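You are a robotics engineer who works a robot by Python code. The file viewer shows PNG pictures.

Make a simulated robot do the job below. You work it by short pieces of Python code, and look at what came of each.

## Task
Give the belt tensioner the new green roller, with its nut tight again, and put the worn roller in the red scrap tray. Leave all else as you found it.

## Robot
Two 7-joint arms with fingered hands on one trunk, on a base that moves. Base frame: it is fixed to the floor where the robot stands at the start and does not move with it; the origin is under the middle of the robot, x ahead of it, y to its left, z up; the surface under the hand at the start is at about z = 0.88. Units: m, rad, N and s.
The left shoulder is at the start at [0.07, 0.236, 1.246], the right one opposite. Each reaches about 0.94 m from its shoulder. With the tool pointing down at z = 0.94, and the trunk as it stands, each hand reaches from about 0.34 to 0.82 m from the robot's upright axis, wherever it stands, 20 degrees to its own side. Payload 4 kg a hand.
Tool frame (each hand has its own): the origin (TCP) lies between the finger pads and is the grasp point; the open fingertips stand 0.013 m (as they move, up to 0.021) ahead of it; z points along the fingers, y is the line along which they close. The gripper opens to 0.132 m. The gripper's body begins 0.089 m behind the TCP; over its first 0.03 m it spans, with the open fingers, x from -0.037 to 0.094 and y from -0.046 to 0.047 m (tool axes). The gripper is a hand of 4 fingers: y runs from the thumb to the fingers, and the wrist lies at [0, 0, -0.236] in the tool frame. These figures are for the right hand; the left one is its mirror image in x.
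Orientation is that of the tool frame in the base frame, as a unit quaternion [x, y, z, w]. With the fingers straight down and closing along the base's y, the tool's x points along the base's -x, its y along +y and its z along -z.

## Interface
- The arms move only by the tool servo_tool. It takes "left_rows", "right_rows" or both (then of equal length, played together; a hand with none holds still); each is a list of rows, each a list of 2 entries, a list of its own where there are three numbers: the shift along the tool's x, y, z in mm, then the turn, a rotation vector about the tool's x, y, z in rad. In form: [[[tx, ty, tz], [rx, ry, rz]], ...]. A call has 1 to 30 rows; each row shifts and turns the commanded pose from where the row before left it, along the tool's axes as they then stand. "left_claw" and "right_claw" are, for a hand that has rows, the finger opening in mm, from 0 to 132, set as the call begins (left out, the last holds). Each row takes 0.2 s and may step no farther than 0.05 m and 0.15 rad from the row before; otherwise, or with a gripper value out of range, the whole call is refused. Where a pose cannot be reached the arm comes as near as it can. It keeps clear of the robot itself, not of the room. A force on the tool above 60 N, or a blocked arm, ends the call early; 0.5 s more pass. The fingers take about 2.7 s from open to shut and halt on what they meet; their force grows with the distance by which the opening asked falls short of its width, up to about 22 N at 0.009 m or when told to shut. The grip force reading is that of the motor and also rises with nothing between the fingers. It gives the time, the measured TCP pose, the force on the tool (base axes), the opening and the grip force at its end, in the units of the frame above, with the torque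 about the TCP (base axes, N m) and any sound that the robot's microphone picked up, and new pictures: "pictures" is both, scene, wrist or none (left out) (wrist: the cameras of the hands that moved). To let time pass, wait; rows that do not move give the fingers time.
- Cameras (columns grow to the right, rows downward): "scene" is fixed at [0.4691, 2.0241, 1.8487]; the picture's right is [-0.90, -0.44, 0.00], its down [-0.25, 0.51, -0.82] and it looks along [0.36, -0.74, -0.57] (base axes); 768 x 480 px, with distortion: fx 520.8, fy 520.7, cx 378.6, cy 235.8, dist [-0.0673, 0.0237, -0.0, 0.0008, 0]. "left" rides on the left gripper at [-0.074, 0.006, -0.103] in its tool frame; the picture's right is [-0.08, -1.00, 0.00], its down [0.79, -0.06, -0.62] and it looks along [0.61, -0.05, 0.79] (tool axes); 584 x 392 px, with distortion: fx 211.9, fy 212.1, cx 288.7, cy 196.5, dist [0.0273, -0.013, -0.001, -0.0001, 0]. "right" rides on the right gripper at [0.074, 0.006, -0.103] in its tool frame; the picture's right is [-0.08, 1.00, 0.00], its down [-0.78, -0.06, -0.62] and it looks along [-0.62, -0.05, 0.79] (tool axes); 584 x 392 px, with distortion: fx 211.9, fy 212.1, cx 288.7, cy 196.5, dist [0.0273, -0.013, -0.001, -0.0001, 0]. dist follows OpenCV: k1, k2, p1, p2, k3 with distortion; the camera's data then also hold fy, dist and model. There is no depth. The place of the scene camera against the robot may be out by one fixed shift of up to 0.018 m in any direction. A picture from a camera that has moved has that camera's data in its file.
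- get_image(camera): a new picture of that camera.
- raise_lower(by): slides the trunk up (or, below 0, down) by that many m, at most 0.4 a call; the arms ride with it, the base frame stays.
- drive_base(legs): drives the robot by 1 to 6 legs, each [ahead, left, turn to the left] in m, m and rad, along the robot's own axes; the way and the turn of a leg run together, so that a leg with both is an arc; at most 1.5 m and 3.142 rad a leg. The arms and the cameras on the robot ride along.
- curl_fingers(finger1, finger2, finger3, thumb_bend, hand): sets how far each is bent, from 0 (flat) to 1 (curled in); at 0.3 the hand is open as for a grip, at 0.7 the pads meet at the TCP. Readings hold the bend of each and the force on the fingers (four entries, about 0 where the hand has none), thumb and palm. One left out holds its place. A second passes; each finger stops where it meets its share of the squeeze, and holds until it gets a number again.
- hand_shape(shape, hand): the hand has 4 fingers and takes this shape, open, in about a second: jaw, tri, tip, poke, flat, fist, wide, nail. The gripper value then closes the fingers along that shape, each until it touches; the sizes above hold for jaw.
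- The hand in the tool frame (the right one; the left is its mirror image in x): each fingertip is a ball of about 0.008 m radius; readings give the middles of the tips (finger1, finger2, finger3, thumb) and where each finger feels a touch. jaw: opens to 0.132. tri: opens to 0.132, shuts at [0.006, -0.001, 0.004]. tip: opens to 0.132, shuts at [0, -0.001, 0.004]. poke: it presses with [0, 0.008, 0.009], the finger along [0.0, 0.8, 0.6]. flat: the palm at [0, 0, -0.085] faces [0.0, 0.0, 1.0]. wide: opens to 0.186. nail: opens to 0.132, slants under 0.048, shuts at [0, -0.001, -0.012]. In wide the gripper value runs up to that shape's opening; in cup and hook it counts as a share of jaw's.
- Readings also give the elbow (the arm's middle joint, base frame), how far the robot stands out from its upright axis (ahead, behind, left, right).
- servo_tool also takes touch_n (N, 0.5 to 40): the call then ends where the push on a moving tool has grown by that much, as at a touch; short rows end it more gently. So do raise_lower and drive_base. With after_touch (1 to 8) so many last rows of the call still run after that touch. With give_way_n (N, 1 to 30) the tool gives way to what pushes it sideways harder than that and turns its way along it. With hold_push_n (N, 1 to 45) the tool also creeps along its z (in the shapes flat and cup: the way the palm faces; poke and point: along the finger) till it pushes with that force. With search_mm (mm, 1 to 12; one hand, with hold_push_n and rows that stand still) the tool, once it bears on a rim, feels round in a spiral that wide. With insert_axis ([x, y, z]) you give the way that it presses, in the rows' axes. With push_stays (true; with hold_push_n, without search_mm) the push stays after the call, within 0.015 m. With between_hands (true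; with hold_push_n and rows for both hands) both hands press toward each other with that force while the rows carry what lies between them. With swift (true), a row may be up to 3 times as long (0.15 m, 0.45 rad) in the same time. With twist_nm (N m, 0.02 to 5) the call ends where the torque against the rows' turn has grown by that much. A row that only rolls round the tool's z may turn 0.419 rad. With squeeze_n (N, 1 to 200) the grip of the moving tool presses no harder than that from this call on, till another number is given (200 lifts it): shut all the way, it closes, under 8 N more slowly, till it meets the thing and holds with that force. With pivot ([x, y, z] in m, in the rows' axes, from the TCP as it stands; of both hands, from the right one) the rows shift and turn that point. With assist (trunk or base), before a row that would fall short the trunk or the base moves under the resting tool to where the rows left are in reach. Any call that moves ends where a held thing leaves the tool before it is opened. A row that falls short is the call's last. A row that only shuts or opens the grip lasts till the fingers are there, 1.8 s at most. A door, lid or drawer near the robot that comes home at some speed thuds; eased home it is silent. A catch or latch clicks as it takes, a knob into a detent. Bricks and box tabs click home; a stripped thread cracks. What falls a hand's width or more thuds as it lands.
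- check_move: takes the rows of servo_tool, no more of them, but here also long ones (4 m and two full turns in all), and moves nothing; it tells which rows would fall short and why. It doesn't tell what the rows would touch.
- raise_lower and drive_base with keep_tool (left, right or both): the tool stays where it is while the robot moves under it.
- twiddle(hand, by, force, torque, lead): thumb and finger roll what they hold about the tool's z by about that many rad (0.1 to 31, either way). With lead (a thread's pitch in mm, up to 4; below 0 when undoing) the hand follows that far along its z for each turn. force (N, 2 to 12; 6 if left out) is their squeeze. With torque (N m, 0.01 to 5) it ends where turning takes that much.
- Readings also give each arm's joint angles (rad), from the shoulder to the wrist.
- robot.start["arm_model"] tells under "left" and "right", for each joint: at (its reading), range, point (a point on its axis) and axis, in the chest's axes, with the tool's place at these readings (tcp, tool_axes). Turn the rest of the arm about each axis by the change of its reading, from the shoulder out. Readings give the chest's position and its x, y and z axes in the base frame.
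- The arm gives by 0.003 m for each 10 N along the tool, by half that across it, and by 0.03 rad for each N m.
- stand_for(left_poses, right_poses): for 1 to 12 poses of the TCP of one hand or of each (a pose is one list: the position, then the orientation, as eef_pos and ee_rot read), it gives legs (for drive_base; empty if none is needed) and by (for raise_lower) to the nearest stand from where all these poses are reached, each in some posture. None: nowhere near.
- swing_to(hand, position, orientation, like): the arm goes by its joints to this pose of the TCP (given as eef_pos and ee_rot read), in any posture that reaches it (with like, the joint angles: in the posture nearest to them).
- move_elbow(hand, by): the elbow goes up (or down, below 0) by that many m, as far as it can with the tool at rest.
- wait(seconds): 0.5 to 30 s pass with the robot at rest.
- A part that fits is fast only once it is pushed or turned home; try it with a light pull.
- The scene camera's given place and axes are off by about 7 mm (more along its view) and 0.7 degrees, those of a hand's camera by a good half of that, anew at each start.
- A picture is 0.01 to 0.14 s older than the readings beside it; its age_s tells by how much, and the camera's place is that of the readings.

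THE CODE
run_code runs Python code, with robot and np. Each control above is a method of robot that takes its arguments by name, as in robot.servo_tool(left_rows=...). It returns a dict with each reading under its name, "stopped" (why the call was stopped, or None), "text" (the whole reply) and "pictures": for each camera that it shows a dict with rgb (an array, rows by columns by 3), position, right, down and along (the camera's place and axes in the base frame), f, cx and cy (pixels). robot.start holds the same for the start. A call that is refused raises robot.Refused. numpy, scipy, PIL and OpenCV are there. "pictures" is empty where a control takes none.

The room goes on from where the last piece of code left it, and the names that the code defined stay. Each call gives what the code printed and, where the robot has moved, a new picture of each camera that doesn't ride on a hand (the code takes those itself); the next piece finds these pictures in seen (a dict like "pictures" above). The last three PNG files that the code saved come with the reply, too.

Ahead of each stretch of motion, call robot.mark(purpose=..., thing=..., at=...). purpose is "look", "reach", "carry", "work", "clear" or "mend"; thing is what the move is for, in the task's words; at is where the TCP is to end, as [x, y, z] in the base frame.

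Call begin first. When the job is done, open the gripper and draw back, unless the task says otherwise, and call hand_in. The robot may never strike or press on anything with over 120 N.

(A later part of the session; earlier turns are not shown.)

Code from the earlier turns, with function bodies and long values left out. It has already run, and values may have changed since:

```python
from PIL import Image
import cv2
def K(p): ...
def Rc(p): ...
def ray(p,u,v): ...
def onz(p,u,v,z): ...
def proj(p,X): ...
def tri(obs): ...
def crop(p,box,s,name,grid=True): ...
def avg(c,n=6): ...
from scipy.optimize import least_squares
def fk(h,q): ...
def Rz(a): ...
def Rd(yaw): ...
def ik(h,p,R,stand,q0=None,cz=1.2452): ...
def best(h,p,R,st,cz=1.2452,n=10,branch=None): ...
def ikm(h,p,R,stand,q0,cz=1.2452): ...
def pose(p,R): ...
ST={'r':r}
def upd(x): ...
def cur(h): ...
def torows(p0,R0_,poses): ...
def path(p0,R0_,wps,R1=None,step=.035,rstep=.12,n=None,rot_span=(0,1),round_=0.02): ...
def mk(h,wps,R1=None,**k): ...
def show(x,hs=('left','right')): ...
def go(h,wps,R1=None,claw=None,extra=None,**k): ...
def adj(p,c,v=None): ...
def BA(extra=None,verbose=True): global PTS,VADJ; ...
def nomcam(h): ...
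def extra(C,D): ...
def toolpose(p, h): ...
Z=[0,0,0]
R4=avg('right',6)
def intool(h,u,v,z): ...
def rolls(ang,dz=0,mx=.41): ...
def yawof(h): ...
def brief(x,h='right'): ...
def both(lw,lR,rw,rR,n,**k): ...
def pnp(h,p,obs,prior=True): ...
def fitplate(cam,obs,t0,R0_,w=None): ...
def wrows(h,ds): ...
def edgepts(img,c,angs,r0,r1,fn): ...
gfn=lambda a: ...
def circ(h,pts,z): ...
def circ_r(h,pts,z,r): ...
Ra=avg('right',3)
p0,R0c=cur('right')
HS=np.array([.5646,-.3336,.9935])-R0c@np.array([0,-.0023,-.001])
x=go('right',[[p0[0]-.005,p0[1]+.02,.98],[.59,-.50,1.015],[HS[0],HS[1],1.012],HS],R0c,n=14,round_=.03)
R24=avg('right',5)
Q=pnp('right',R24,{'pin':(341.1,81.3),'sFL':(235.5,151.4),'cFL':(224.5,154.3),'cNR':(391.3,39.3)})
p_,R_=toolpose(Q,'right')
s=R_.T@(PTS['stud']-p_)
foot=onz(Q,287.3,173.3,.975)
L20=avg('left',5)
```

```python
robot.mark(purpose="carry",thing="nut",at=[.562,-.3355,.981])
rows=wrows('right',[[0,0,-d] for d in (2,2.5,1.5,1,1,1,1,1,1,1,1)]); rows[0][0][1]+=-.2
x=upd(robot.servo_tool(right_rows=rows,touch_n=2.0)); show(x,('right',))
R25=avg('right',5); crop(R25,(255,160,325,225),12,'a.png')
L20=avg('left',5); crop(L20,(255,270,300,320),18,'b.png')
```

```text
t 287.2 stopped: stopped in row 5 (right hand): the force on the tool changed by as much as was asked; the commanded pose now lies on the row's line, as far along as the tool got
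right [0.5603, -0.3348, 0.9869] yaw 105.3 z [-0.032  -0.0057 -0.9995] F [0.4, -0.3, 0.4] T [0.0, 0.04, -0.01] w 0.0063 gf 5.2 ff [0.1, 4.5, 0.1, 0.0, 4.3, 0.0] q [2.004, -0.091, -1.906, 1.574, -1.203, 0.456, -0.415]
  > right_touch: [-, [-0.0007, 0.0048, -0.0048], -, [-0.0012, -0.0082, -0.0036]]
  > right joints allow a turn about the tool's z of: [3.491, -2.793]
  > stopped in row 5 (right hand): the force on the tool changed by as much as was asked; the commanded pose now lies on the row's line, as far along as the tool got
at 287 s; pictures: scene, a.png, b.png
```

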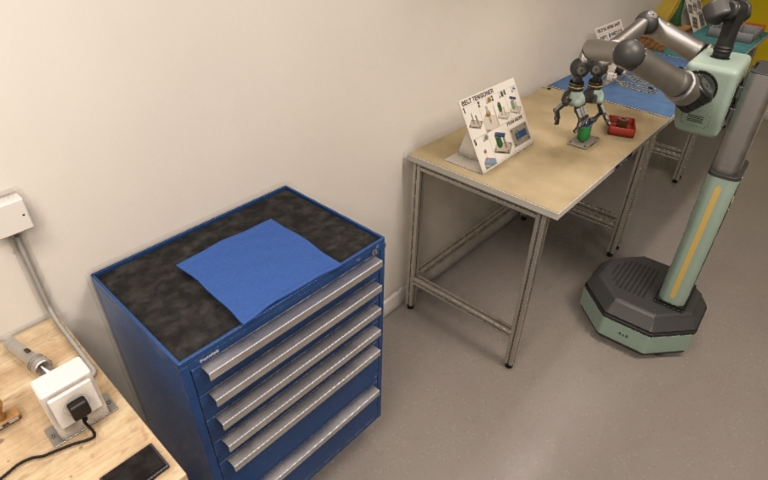

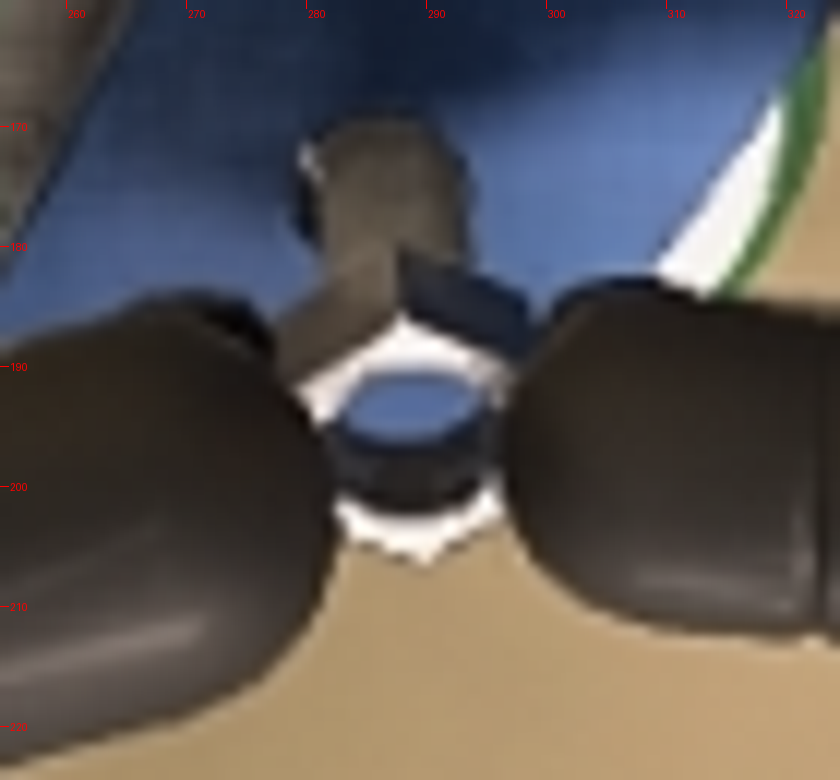

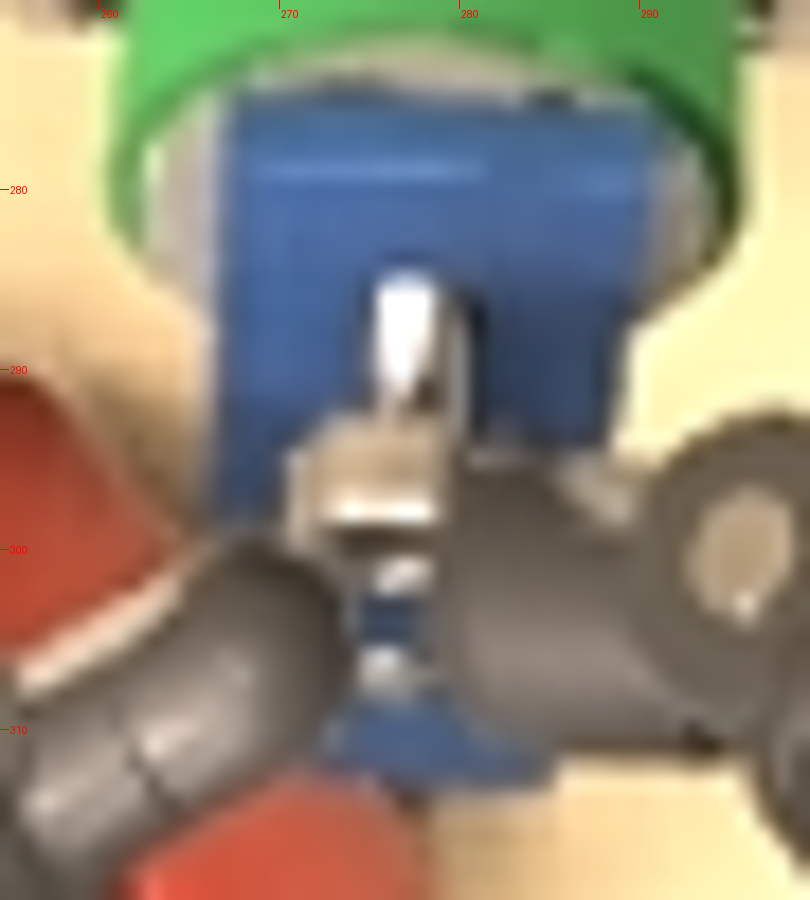

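```python
crop(R25,(215,0,415,225),4.5,'b.png')
def track(p0,p1,uv,w=7,s=12):
    a=cv2.cvtColor(p0['rgb'],cv2.COLOR_RGB2GRAY).astype(np.float32); b=cv2.cvtColor(p1['rgb'],cv2.COLOR_RGB2GRAY).astype(np.float32)
    T=cv2.getRectSubPix(a,(2*w+1,2*w+1),uv); S=cv2.getRectSubPix(b,(2*(w+s)+1,2*(w+s)+1),uv)
    m=cv2.matchTemplate(S,T,cv2.TM_CCOEFF_NORMED); _,mx,_,(i,j)=cv2.minMaxLoc(m)
    sub=lambda l,c,r:0.5*(l-r)/(l-2*c+r)
    return (uv[0]+i-s+sub(*m[j,i-1:i+2]),uv[1]+j-s+sub(*m[j-1:j+2,i])),mx
o24={'pin':(341.1,81.3),'sFL':(235.5,151.4),'cFL':(224.5,154.3),'cNR':(391.3,39.3)}
o25={k:track(R24,R25,v)[0] for k,v in o24.items()}; print(o25)
Q=pnp('right',R25,o25); p_,R_=toolpose(Q,'right'); print(p_,R_[:,2])
s=R_.T@(PTS['stud']-p_); print('stud top in tool',s,proj(Q,PTS['stud']))
foot=onz(Q,287.2,175.2,.975); print('foot',foot,R_.T@(foot-p_))
```

```text
{'pin': (np.float32(343.8851), np.float32(79.12803)), 'sFL': (np.float32(234.48288), np.float32(151.82814)), 'cFL': (np.float32(223.38844), np.float32(154.73015)), 'cNR': (np.float32(394.67114), np.float32(36.52498))}
pnp [ 0.0005  0.0019  0.0011 -0.0001 -0.0008  0.0006] res 0.6524299730747884
[ 0.5619 -0.3336  0.9888] [-0.0325 -0.0061 -0.9995]
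stud top in tool [ 0.0009 -0.0026  0.001 ] [[288.0057 185.792 ]]
foot [ 0.5646 -0.3332  0.975 ] [ 0.0004 -0.0032  0.0137]
at 287 s; pictures: b.png
```

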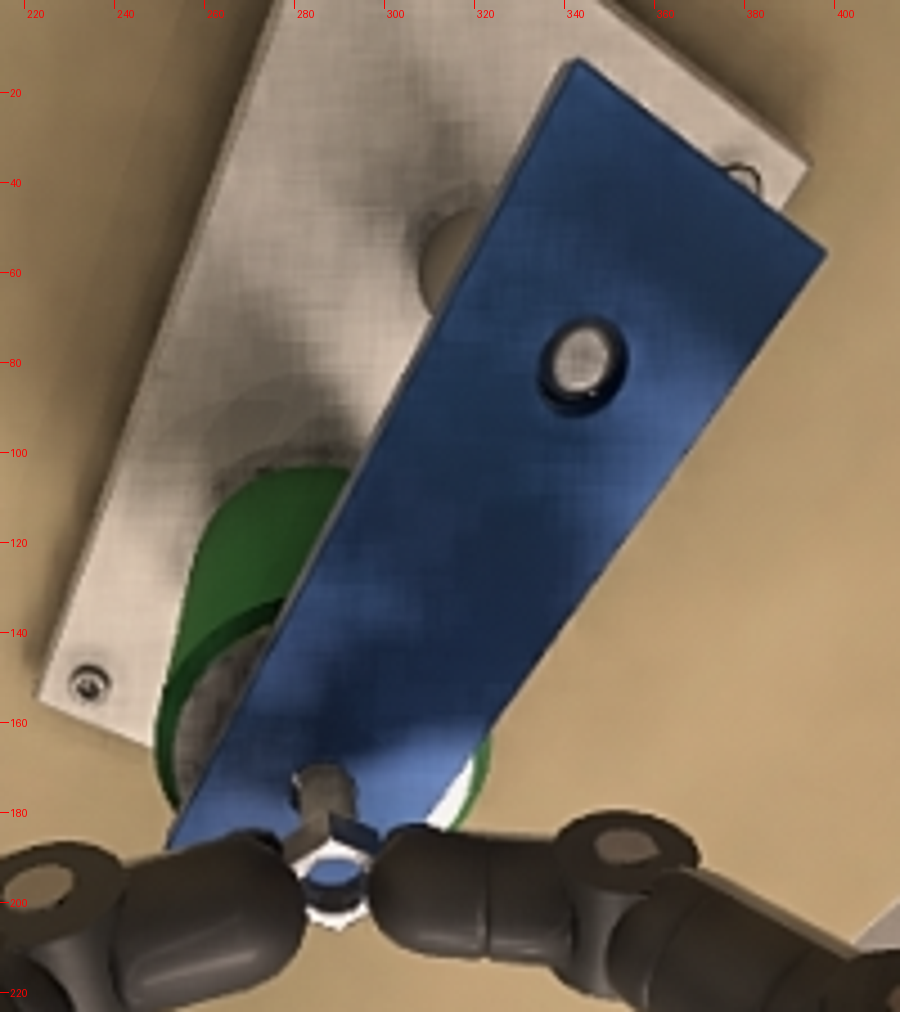

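```python
x=upd(robot.servo_tool(right_rows=[[[.6,0,-.9],Z],[[2.3,-.2,0],Z]])); show(x,('right',))
R26=avg('right',5); crop(R26,(255,160,325,225),12,'a.png')
o26={k:track(R25,R26,tuple(map(float,v)))[0] for k,v in o25.items()}
Q=pnp('right',R26,o26); p_,R_=toolpose(Q,'right'); print(p_,'stud top in tool',R_.T@(PTS['stud']-p_),proj(Q,PTS['stud']))
```

```text
t 287.9 stopped: None
right [0.5621, -0.3376, 0.9904] yaw 105.3 z [-0.032  -0.0057 -0.9995] F [0.4, -0.5, -0.2] T [-0.02, 0.01, 0.0] w 0.0063 gf 4.7 ff [0.1, 4.3, 0.1, 0.0, 4.0, 0.1] q [2.005, -0.084, -1.908, 1.578, -1.204, 0.457, -0.421]
  > right_touch: [-, [-0.0007, 0.0038, -0.0054], -, [-0.0011, -0.0089, -0.0032]]
  > right joints allow a turn about the tool's z of: [3.491, -2.793]
pnp [-0.      0.0016 -0.0002 -0.0005 -0.0005  0.0014] res 0.6436110849688248
[ 0.5629 -0.3368  0.9903] stud top in tool [-0.0025 -0.0025  0.0026] [[288.5599 188.8943]]
at 288 s; pictures: scene, a.png
```

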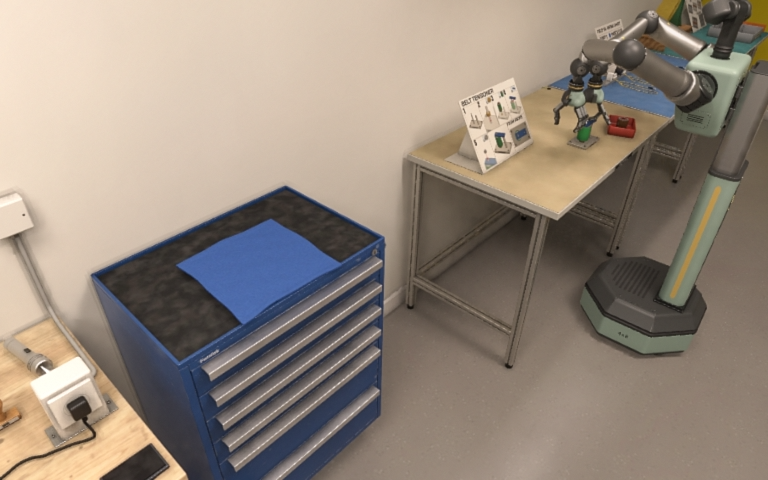

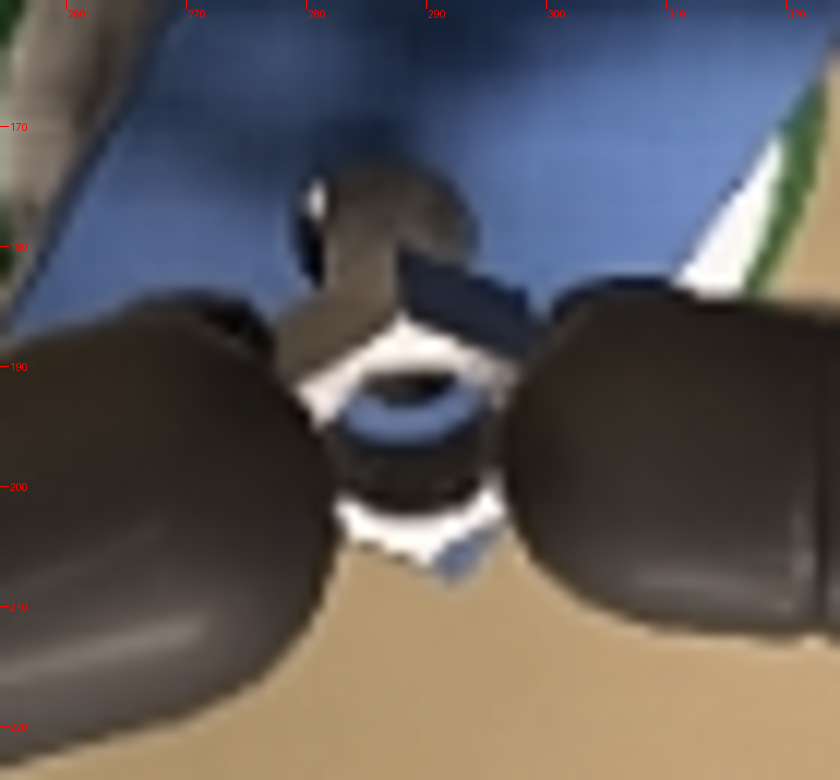

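```python
rows=wrows('right',[[0,0,-d] for d in (1,1,1,1,1,1,1,1,1,.7)]); rows[0][0][0]+=.3
x=upd(robot.servo_tool(right_rows=rows,touch_n=2.5)); show(x,('right',))
R27=avg('right',5); crop(R27,(255,160,325,225),12,'a.png')
o27={k:track(R26,R27,tuple(map(float,v)))[0] for k,v in o26.items()}
Q=pnp('right',R27,o27); p_,R_=toolpose(Q,'right'); print(p_,'stud top in tool',R_.T@(PTS['stud']-p_),proj(Q,PTS['stud']))
```

```text
t 290.1 stopped: stopped in row 8 (right hand): the force on the tool changed by as much as was asked; the commanded pose now lies on the row's line, as far along as the tool got
right [0.5622, -0.3364, 0.9833] yaw 105.3 z [-0.032  -0.0057 -0.9995] F [0.9, 0.5, -0.2] T [-0.01, -0.04, 0.0] w 0.0061 gf 4.7 ff [0.0, 4.0, 0.1, 0.1, 4.9, 0.0] q [1.993, -0.087, -1.913, 1.578, -1.199, 0.445, -0.417]
  > right_touch: [-, [-0.0005, 0.004, -0.0035], -, [-0.0008, -0.0091, -0.0039]]
  > right joints allow a turn about the tool's z of: [3.491, -2.793]
  > stopped in row 8 (right hand): the force on the tool changed by as much as was asked; the commanded pose now lies on the row's line, as far along as the tool got
pnp [ 0.0014  0.0021  0.0001  0.0008 -0.0012  0.001 ] res 0.665136909511375
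[ 0.5629 -0.3363  0.9837] stud top in tool [-0.002  -0.0021 -0.0041] [[289.2023 194.827 ]]
at 290 s; pictures: scene, a.png
```

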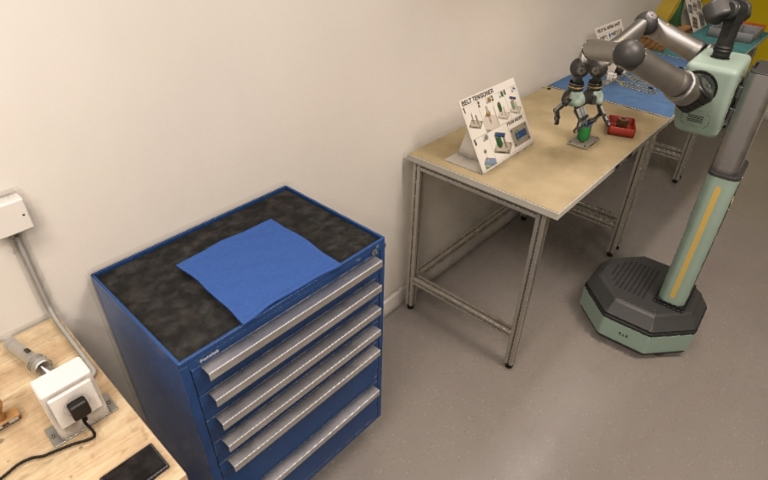

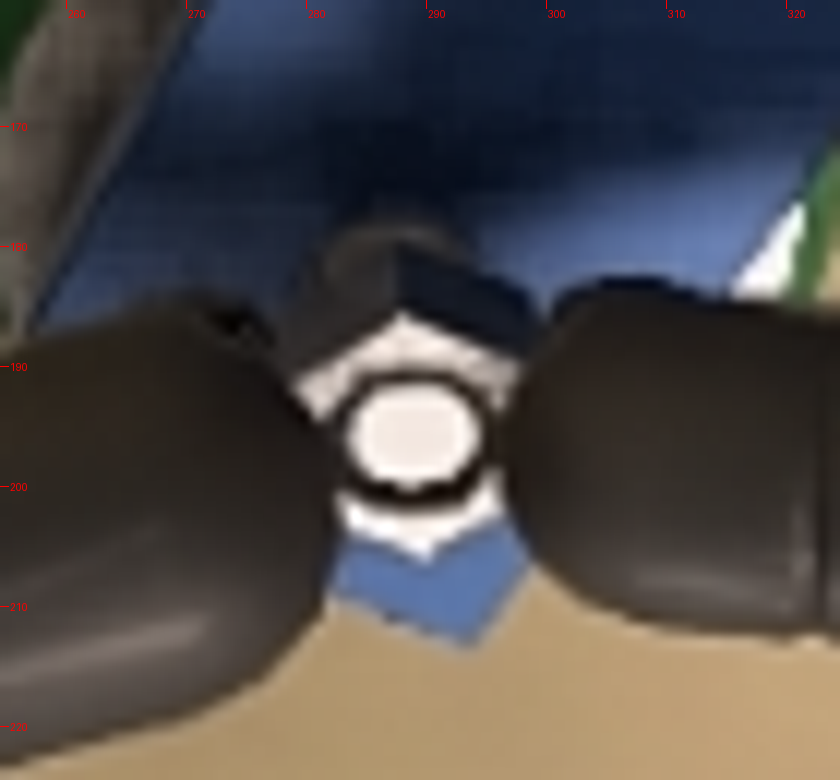

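```python
robot.mark(purpose="work",thing="nut",at=[.5646,-.3338,.975])
T=np.array([.5646,-.3338,.9757])
rows=[[Z,Z]]+torows(p_,R_,[(np.array([T[0],T[1],.981]),Rd(np.radians(105))),(T,Rd(np.radians(105)))])
x=upd(robot.servo_tool(right_rows=rows,right_claw=21)); brief(x)
ims=[avg('right',2)['rgb'][170:230,260:325]]
for i in range(3):
    x=upd(robot.servo_tool(right_rows=[[Z,Z]]+rolls(np.pi,dz=.9),right_claw=0,squeeze_n=8,twist_nm=.15)); brief(x)
    if x['stopped']: break
    x=upd(robot.servo_tool(right_rows=[[Z,Z]]+rolls(-np.pi,dz=-.8),right_claw=21)); brief(x)
    if x['stopped']: break
    ims.append(avg('right',2)['rgb'][170:230,260:325])
def sheet(ims,name):
    n=4*int(np.ceil(len(ims)/4)); m=ims+[ims[-1]*0]*(n-len(ims)); m=np.concatenate([np.concatenate(m[i:i+4],1) for i in range(0,n,4)],0)
    Image.fromarray(m).resize((m.shape[1]*5,m.shape[0]*5),Image.BICUBIC).save(name)
sheet(ims,'b.png'); R28=avg('right',4); crop(R28,(250,160,340,230),10,'a.png')
```

```text
292.3 None [0.5642, -0.3347, 0.9751] yaw 105 F [0.7, -0.1, 0.5] Tz 0.0 w 0.0203 [0.0, 0.1, 0.0, 0.0, 0.0, 0.0] None []
294.9 None [0.5652, -0.3346, 0.9743] yaw -76 F [1.9, 3.2, 1.0] Tz 0.01 w 0.0083 [0.0, 7.8, 0.0, 0.1, 4.5, 0.0] [None, [-0.0005, 0.0055, -0.0106], None, [0.0009, -0.007, -0.0134]] []
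298.9 None [0.5623, -0.3343, 0.9751] yaw 105 F [0.0, 0.5, 0.8] Tz -0.01 w 0.0217 [0.1, 0.0, 0.0, 0.0, 0.0, 0.0] None []
302.0 None [0.5647, -0.3338, 0.973] yaw -76 F [1.7, 3.8, 0.5] Tz 0.0 w 0.0088 [0.1, 9.0, 0.0, 0.0, 5.3, 0.1] [None, [-0.0007, 0.006, -0.0114], None, [0.0011, -0.0075, -0.0124]] []
305.9 None [0.5626, -0.3355, 0.9752] yaw 105 F [-0.5, -1.1, 0.6] Tz 0.02 w 0.0213 [0.0, 0.1, 0.1, 0.0, 0.1, 0.1] None []
309.0 None [0.5646, -0.3333, 0.9746] yaw -76 F [1.7, 3.0, 0.4] Tz -0.02 w 0.0088 [0.0, 7.9, 0.1, 0.1, 4.8, 0.0] [None, [0.0001, 0.0066, -0.0105], None, [-0.0003, -0.0073, -0.0135]] []
312.6 None [0.5629, -0.334, 0.9753] yaw 105 F [0.3, 0.5, -0.5] Tz 0.02 w 0.0207 [0.0, 0.0, 0.0, 0.0, 0.0, 0.0] None []
at 313 s; pictures: scene, b.png, a.png
```

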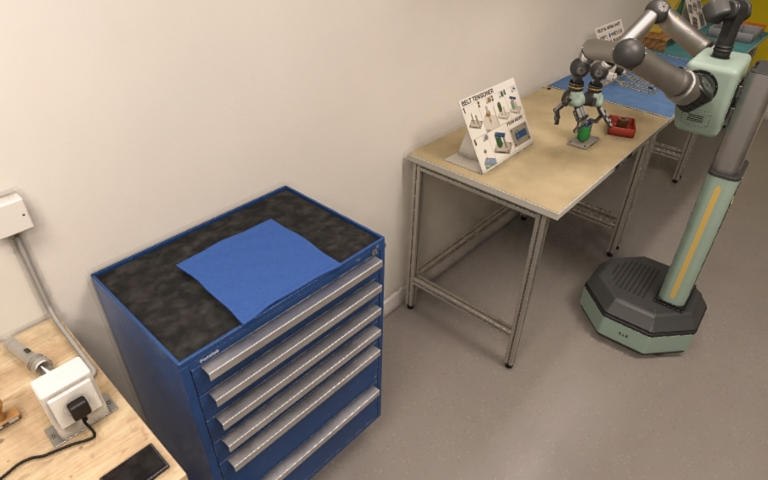

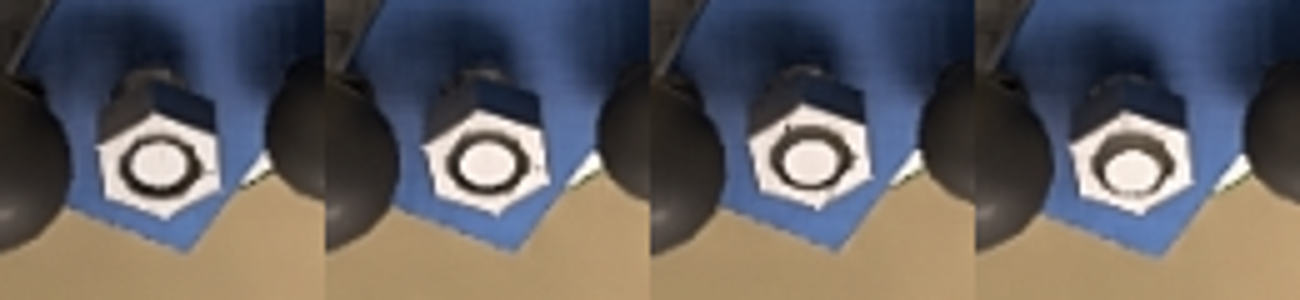

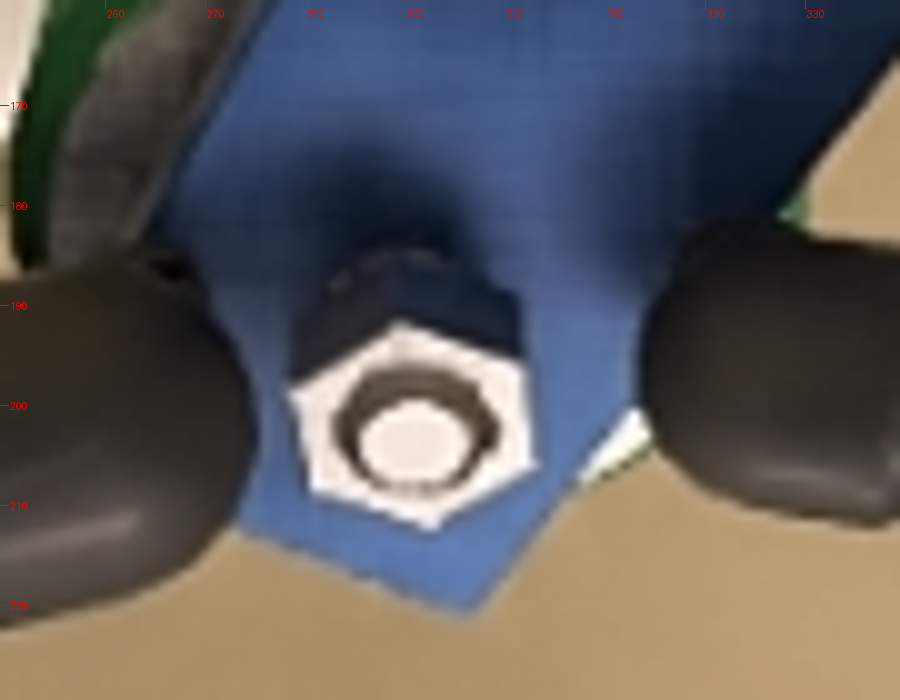

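```python
ims=[]
for i in range(8):
    x=upd(robot.servo_tool(right_rows=[[Z,Z]]+rolls(np.pi,dz=.5),right_claw=0,squeeze_n=8,twist_nm=.11)); brief(x)
    if x['stopped'] or abs(x['right_torque'][2])>.08: break
    x=upd(robot.servo_tool(right_rows=[[Z,Z]]+rolls(-np.pi,dz=-.5),right_claw=21)); brief(x)
    if x['stopped']: break
    ims.append(avg('right',2)['rgb'][170:230,260:325])
    if i==6: break
sheet(ims,'b.png'); R28=avg('right',4); crop(R28,(250,160,340,230),10,'a.png')
```

```text
315.6 None [0.5648, -0.3335, 0.9746] yaw -76 F [2.0, 3.4, -0.9] Tz 0.01 w 0.0086 [0.0, 7.6, 0.1, 0.1, 4.8, 0.0] [None, [-0.0004, 0.006, -0.0114], None, [0.0011, -0.0069, -0.0121]] []
319.7 None [0.5638, -0.3358, 0.9758] yaw 105 F [0.1, -0.1, 0.4] Tz 0.03 w 0.0206 [0.0, 0.0, 0.0, 0.1, 0.0, 0.1] None []
322.4 None [0.565, -0.3339, 0.9749] yaw -75 F [2.2, 3.3, 0.6] Tz 0.02 w 0.0085 [0.1, 7.8, 0.0, 0.0, 3.8, 0.1] [None, [-0.0004, 0.0062, -0.0111], None, [0.0013, -0.0069, -0.0095]] []
326.3 None [0.5646, -0.3346, 0.975] yaw 105 F [0.8, -0.1, -0.5] Tz 0.01 w 0.0223 [0.0, 0.1, 0.2, 0.0, 0.0, 0.1] None []
329.4 None [0.5656, -0.3346, 0.976] yaw -76 F [3.6, 4.4, 1.0] Tz 0.02 w 0.0085 [0.1, 8.5, 0.1, 0.0, 4.6, 0.0] [None, [-0.0014, 0.006, -0.0077], None, [0.0003, -0.0069, -0.0104]] []
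333.9 None [0.5639, -0.3355, 0.9756] yaw 105 F [0.4, -0.5, 1.5] Tz 0.0 w 0.0221 [0.0, 0.0, 0.1, 0.1, 0.1, 0.1] None []
337.1 None [0.5656, -0.3339, 0.9758] yaw -76 F [2.9, 3.9, 1.5] Tz 0.0 w 0.0087 [0.0, 8.0, 0.0, 0.1, 4.5, 0.2] [None, [-0.0011, 0.0068, -0.0078], None, [0.001, -0.0078, -0.0078]] []
340.7 None [0.5635, -0.335, 0.9751] yaw 105 F [0.4, -0.6, 0.2] Tz -0.02 w 0.0209 [0.0, 0.1, 0.0, 0.0, 0.0, 0.0] None []
343.8 None [0.5648, -0.3355, 0.9757] yaw -76 F [3.5, 3.2, 1.4] Tz -0.01 w 0.0078 [0.0, 8.5, 0.0, 0.0, 5.2, 0.0] [None, [-0.0011, 0.006, -0.0056], None, [0.0017, -0.0071, -0.0075]] []
347.7 None [0.5636, -0.3354, 0.9749] yaw 105 F [-0.1, -0.3, -0.3] Tz 0.0 w 0.0212 [0.0, 0.1, 0.0, 0.1, 0.0, 0.0] None []
350.8 None [0.5648, -0.3329, 0.9751] yaw -76 F [1.8, 4.0, 2.8] Tz 0.01 w 0.0081 [0.0, 8.7, 0.0, 0.1, 5.9, 0.0] [None, [-0.0006, 0.0055, -0.0055], None, [0.0013, -0.0076, -0.0066]] []
354.7 None [0.5625, -0.3339, 0.9752] yaw 105 F [-0.1, 1.1, -1.2] Tz 0.02 w 0.0216 [0.1, 0.0, 0.1, 0.0, 0.1, 0.0] None []
357.8 None [0.5647, -0.3338, 0.9759] yaw -76 F [2.5, 3.2, 3.0] Tz 0.04 w 0.0076 [0.1, 9.0, 0.1, 0.0, 6.0, 0.1] [None, [-0.0005, 0.0056, -0.0044], None, [0.0012, -0.0069, -0.006]] []
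362.0 None [0.5643, -0.3349, 0.9761] yaw 105 F [0.1, 0.7, -0.1] Tz -0.01 w 0.0216 [0.0, 0.0, 0.0, 0.1, 0.1, 0.0] None []
at 362 s; pictures: scene, b.png, a.png
```

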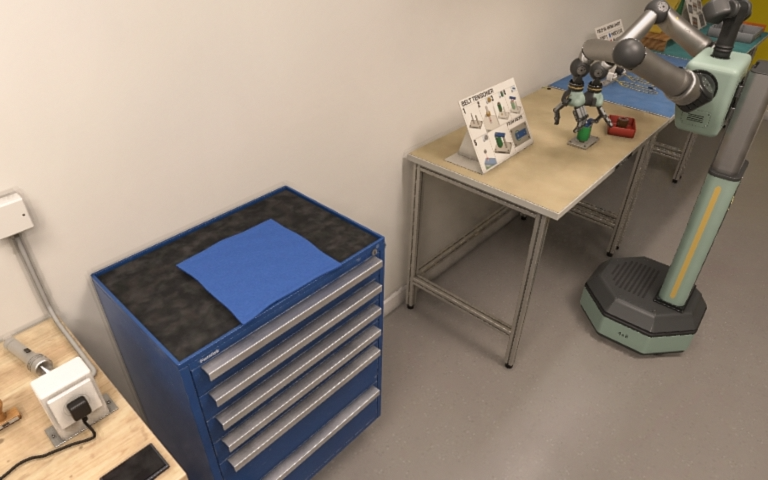

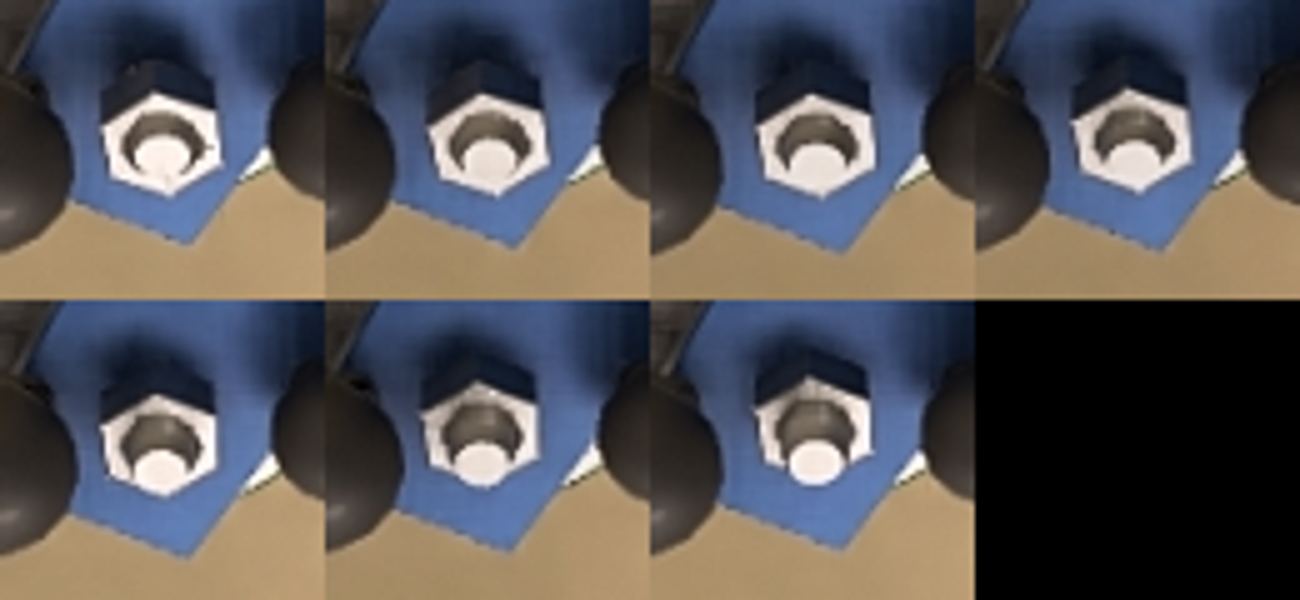

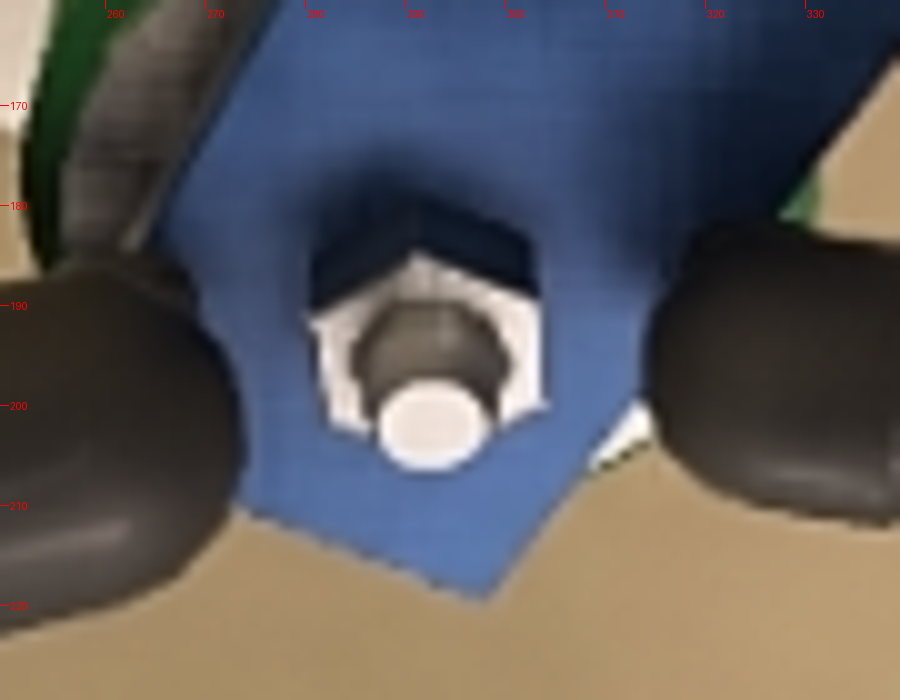

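```python
x=upd(robot.servo_tool(right_rows=[[[0,0,1.0],Z],[Z,Z]]+rolls(np.pi,dz=.2,mx=.32),right_claw=0,squeeze_n=12,twist_nm=.1)); brief(x)
if not x['stopped']:
    x=upd(robot.servo_tool(right_rows=[[Z,Z]]+rolls(-np.pi,dz=-.2),right_claw=21)); brief(x)
R28=avg('right',4); crop(R28,(250,160,340,230),10,'a.png')
```

```text
365.6 None [0.5653, -0.3343, 0.9766] yaw -75 F [1.0, 2.7, 3.6] Tz 0.1 w 0.0081 [0.0, 13.3, 0.0, 0.0, 10.7, 0.0] [None, [-0.0005, 0.0064, -0.005], None, [0.0025, -0.0078, -0.0037]] []
369.4 None [0.5634, -0.3346, 0.9742] yaw 105 F [0.3, 0.7, 0.0] Tz 0.01 w 0.0215 [0.1, 0.0, 0.1, 0.0, 0.1, 0.0] None []
at 369 s; pictures: scene, a.png
```

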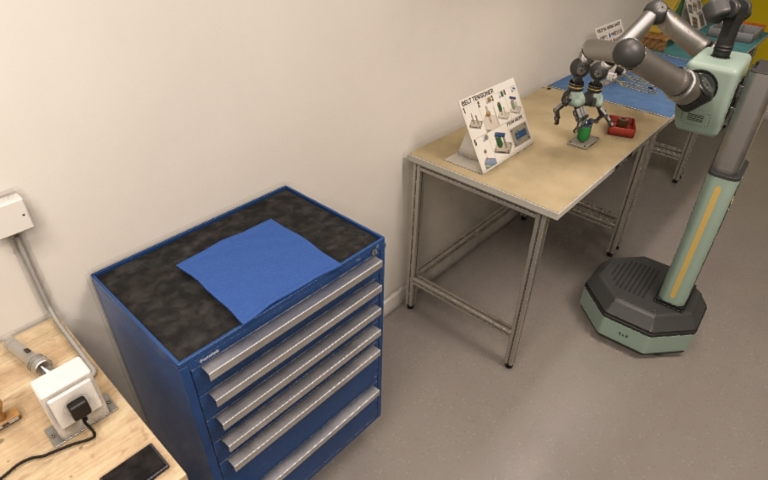

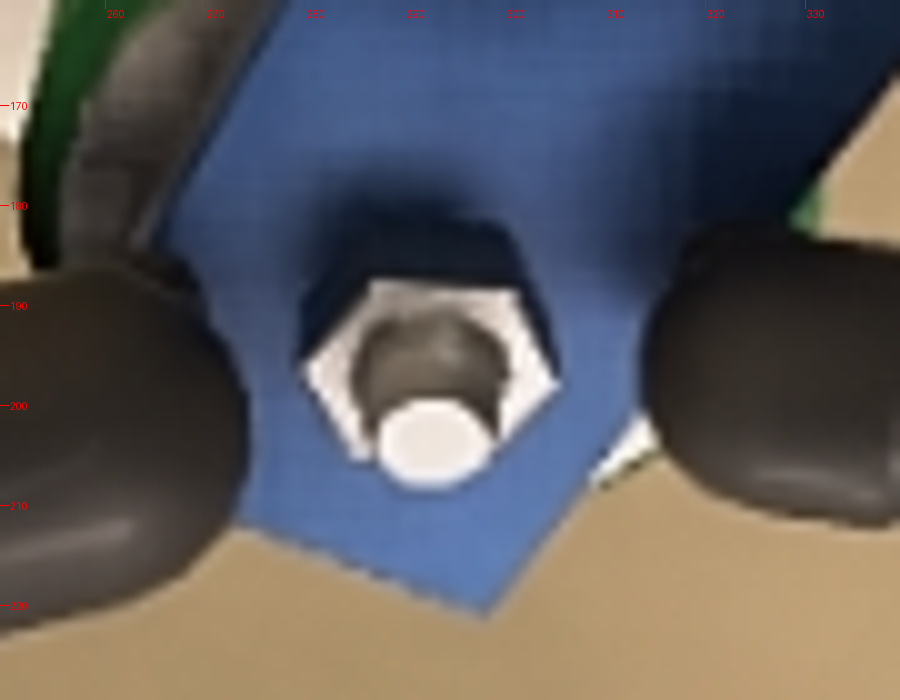

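```python
def hexang(pts,z,yaw):
    X=np.array([intool('right',u,v,z) for u,v in pts]); 
    def f(v):
        d=X[:,:2]-v[:2]; a=np.arctan2(d[:,1],d[:,0]); k=np.round((a-v[2])/(np.pi/3)); return (d-v[3]*np.c_[np.cos(v[2]+k*np.pi/3),np.sin(v[2]+k*np.pi/3)]).ravel()*1000
    s=min((least_squares(f,[0,0,a0,.0075],x_scale=[1e-3,1e-3,.1,1e-3]) for a0 in (0,.35,.7)),key=lambda s:s.cost)
    w=Rd(yaw)@np.array([np.cos(s.x[2]),np.sin(s.x[2]),0]); return s.x[:2],s.x[3],np.degrees(np.arctan2(w[1],w[0]))%60
print('now',hexang([(279.8,196.3),(286.5,187.5),(301,188.4),(305.6,197.9),(284.8,205.5)],-.008,yawof('right')))
print('stroke before',hexang([(280.3,191.5),(291.2,184.7),(303,189.7),(304,200.2),(282.7,202.3)],-.007,yawof('right')))
print('start',hexang([(278,193),(289.5,186.2),(301.3,190.7),(302.5,200.7),(279.6,203.3)],-.009,np.radians(-18.2)))
```

```text
now (array([-0.0008, -0.0001]), np.float64(0.00749522744698186), np.float64(5.094020030632883))
stroke before (array([-0.0007, -0.0002]), np.float64(0.007478593321798949), np.float64(46.649973813280525))
start (array([ 0.0002, -0.0013]), np.float64(0.007459702464362001), np.float64(43.82364902657329))
at 369 s; pictures: none, as the robot has not moved
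```

```python
robot.mark(purpose="work",thing="nut",at=[.5646,-.3338,.974])
x=upd(robot.servo_tool(right_rows=rolls(yawof('right')-np.radians(65),dz=.3,mx=.36))); brief(x)
x=upd(robot.servo_tool(right_rows=[[Z,Z],[Z,Z]]+rolls(.5,dz=.2,mx=.085)+[[Z,Z]]*2,right_claw=0,squeeze_n=22,twist_nm=.45)); brief(x); print(x['right_torque'],x['right_gripper_force'],x['right_fingertips'])
R29=avg('right',4); crop(R29,(250,160,340,230),10,'a.png')
```

```text
370.2 None [0.5634, -0.3349, 0.9743] yaw 65 F [0.3, -0.2, 1.6] Tz -0.01 w 0.0215 [0.0, 0.0, 0.0, 0.0, 0.0, 0.1] None []
373.3 None [0.5618, -0.3351, 0.9757] yaw 37 F [-3.4, -1.5, 4.0] Tz 0.2 w 0.0063 [0.0, 23.9, 0.0, 0.1, 21.3, 0.0] [None, [-0.0038, 0.0069, -0.0028], None, [-0.0004, -0.0077, -0.0049]] []
[0.02, 0.0, 0.2] 22.2 [[0.0232, 0.083, 0.0019], [0.0004, 0.0123, -0.0105], [-0.0229, 0.082, 0.0023], [-0.0002, -0.0138, -0.0129]]
at 373 s; pictures: scene, a.png
```

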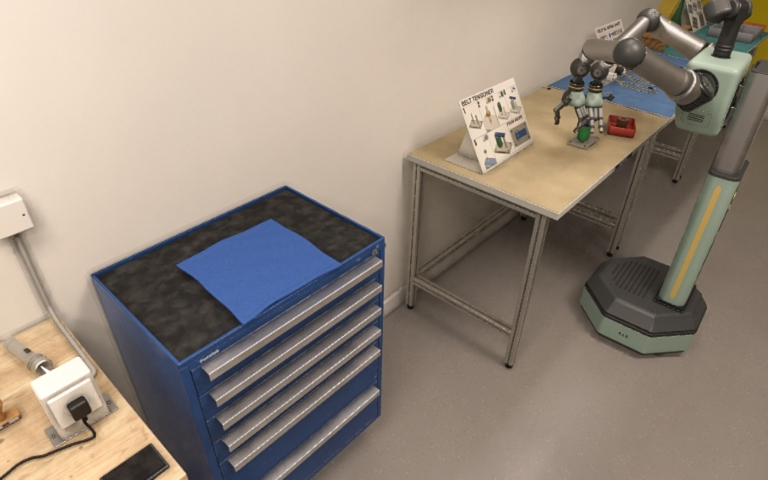

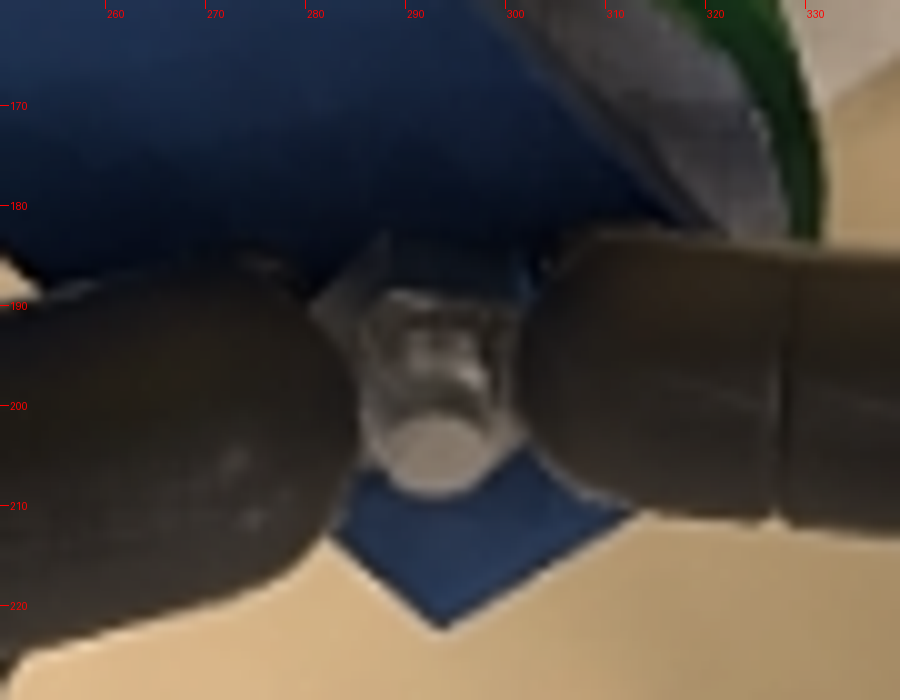

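```python
x=upd(robot.servo_tool(right_rows=[[Z,Z]]+rolls(yawof('right')-np.radians(62),dz=0,mx=.25),right_claw=21)); brief(x)
R30=avg('right',8); crop(R30,(270,172,315,217),20,'a.png')
```

```text
376.2 None [0.5641, -0.3351, 0.9745] yaw 62 F [1.1, 0.1, 0.8] Tz -0.01 w 0.0221 [0.0, 0.0, 0.0, 0.0, 0.1, 0.0] None []
at 376 s; pictures: scene, a.png
```

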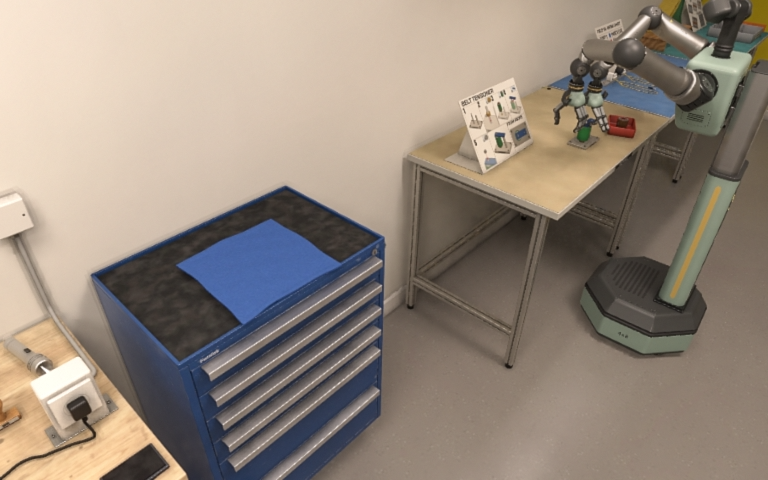

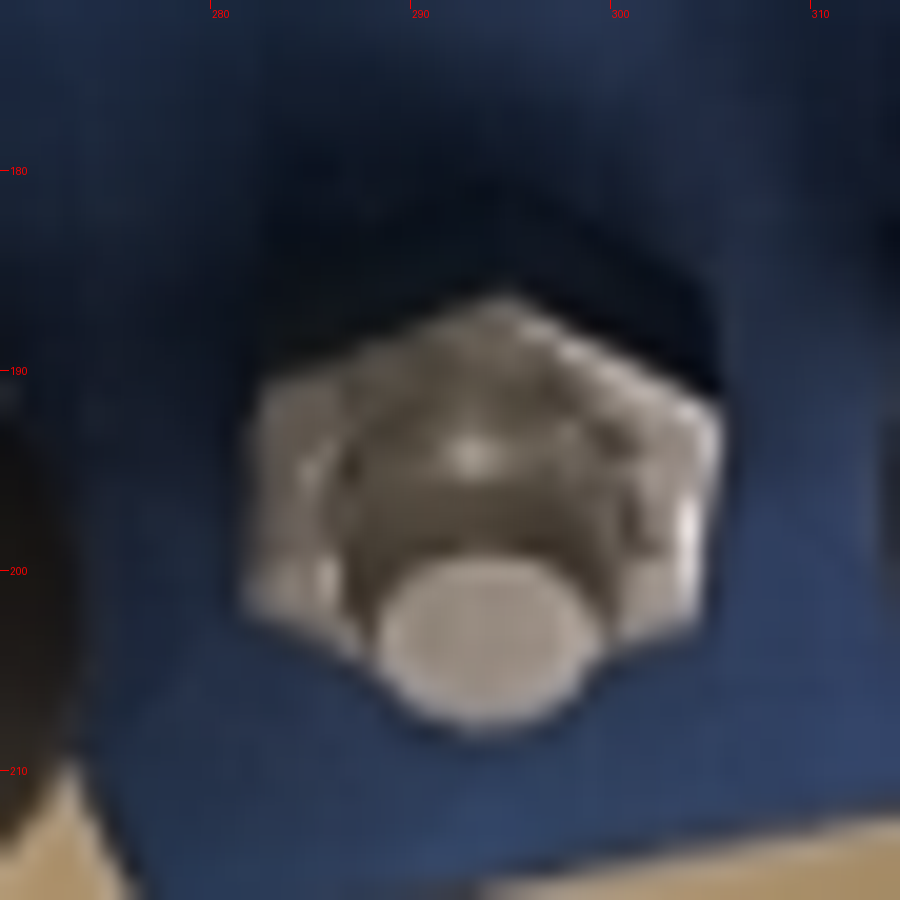

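```python
print(np.degrees(yawof('right')),hexang([(282.5,190.6),(294.8,185.9),(305.8,192),(304.3,203),(281.4,201.8)],-.008,yawof('right')))
print(intool('right',294,203.6,-.0145),intool('right',293.5,196.8,-.008))
crop(R4,(267,172,312,217),20,'a.png')
```

```text
61.75000519295703 (array([-0.0007,  0.0004]), np.float64(0.0076826430127291765), np.float64(52.78591173933064))
[-0.0002  0.0006 -0.0145] [-0.0006  0.0004 -0.008 ]
at 376 s; pictures: a.png
```

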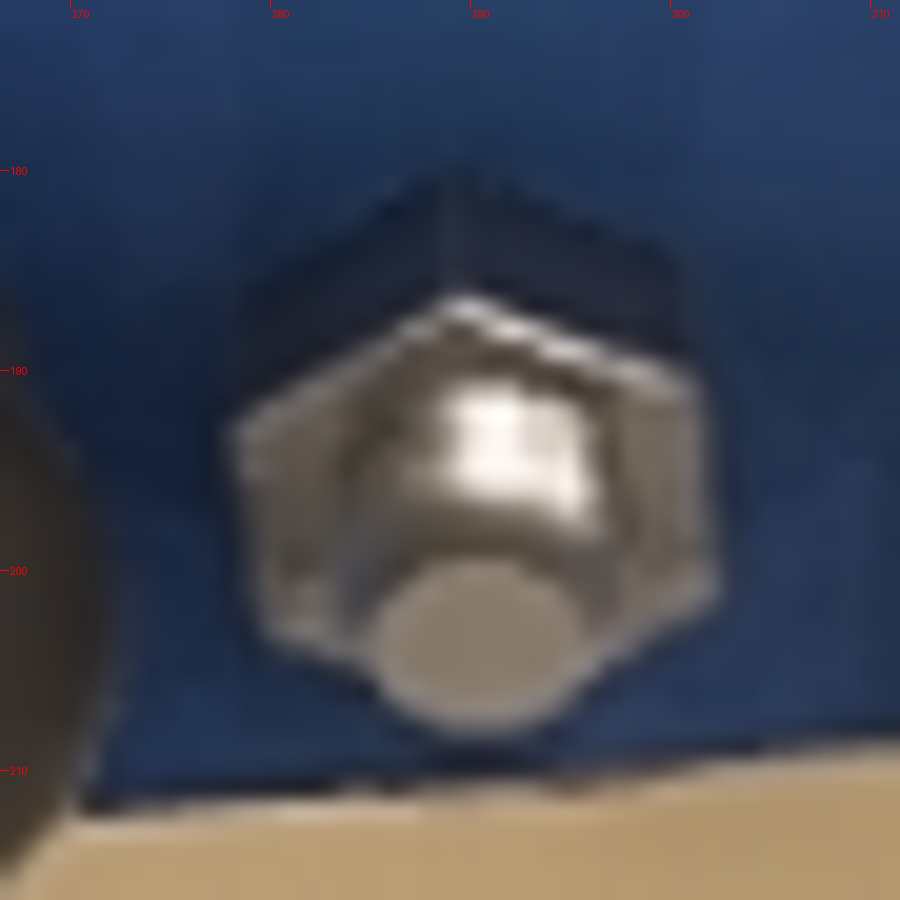

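```python
x=upd(robot.servo_tool(right_rows=[[[-.3,.9,.6],[0,0,float(yawof('right')-np.radians(52))]]] if abs(yawof('right')-np.radians(52))<.15 else [[[-.15,.45,.3],[0,0,float(yawof('right')-np.radians(52))/2]]]*2)); brief(x)
x=upd(robot.servo_tool(right_rows=[[Z,Z]]*4+rolls(.36,mx=.06)+[[Z,Z]]*2,right_claw=0,squeeze_n=200,hold_push_n=9)); brief(x); print(x['right_torque'],x['right_gripper_force'],x['right_fingertips'])
R31=avg('right',6); crop(R31,(270,172,315,217),20,'a.png')
```

```text
377.0 None [0.5628, -0.3335, 0.9736] yaw 52 F [-1.0, -0.3, 0.0] Tz -0.01 w 0.0219 [0.1, 0.0, 0.0, 0.0, 0.0, 0.0] None []
380.8 None [0.5628, -0.3334, 0.9736] yaw 32 F [-3.1, 0.5, 5.8] Tz 0.2 w 0.0081 [0.1, 25.3, 0.0, 0.1, 20.1, 0.0] [None, [-0.0026, 0.0054, -0.0041], None, [-0.001, -0.0087, -0.0062]] []
[0.04, -0.03, 0.2] 22.4 [[0.0227, 0.0773, 0.0035], [0.0003, 0.0108, -0.0106], [-0.0227, 0.0846, 0.002], [-0.0001, -0.0149, -0.0125]]
at 381 s; pictures: scene, a.png
```

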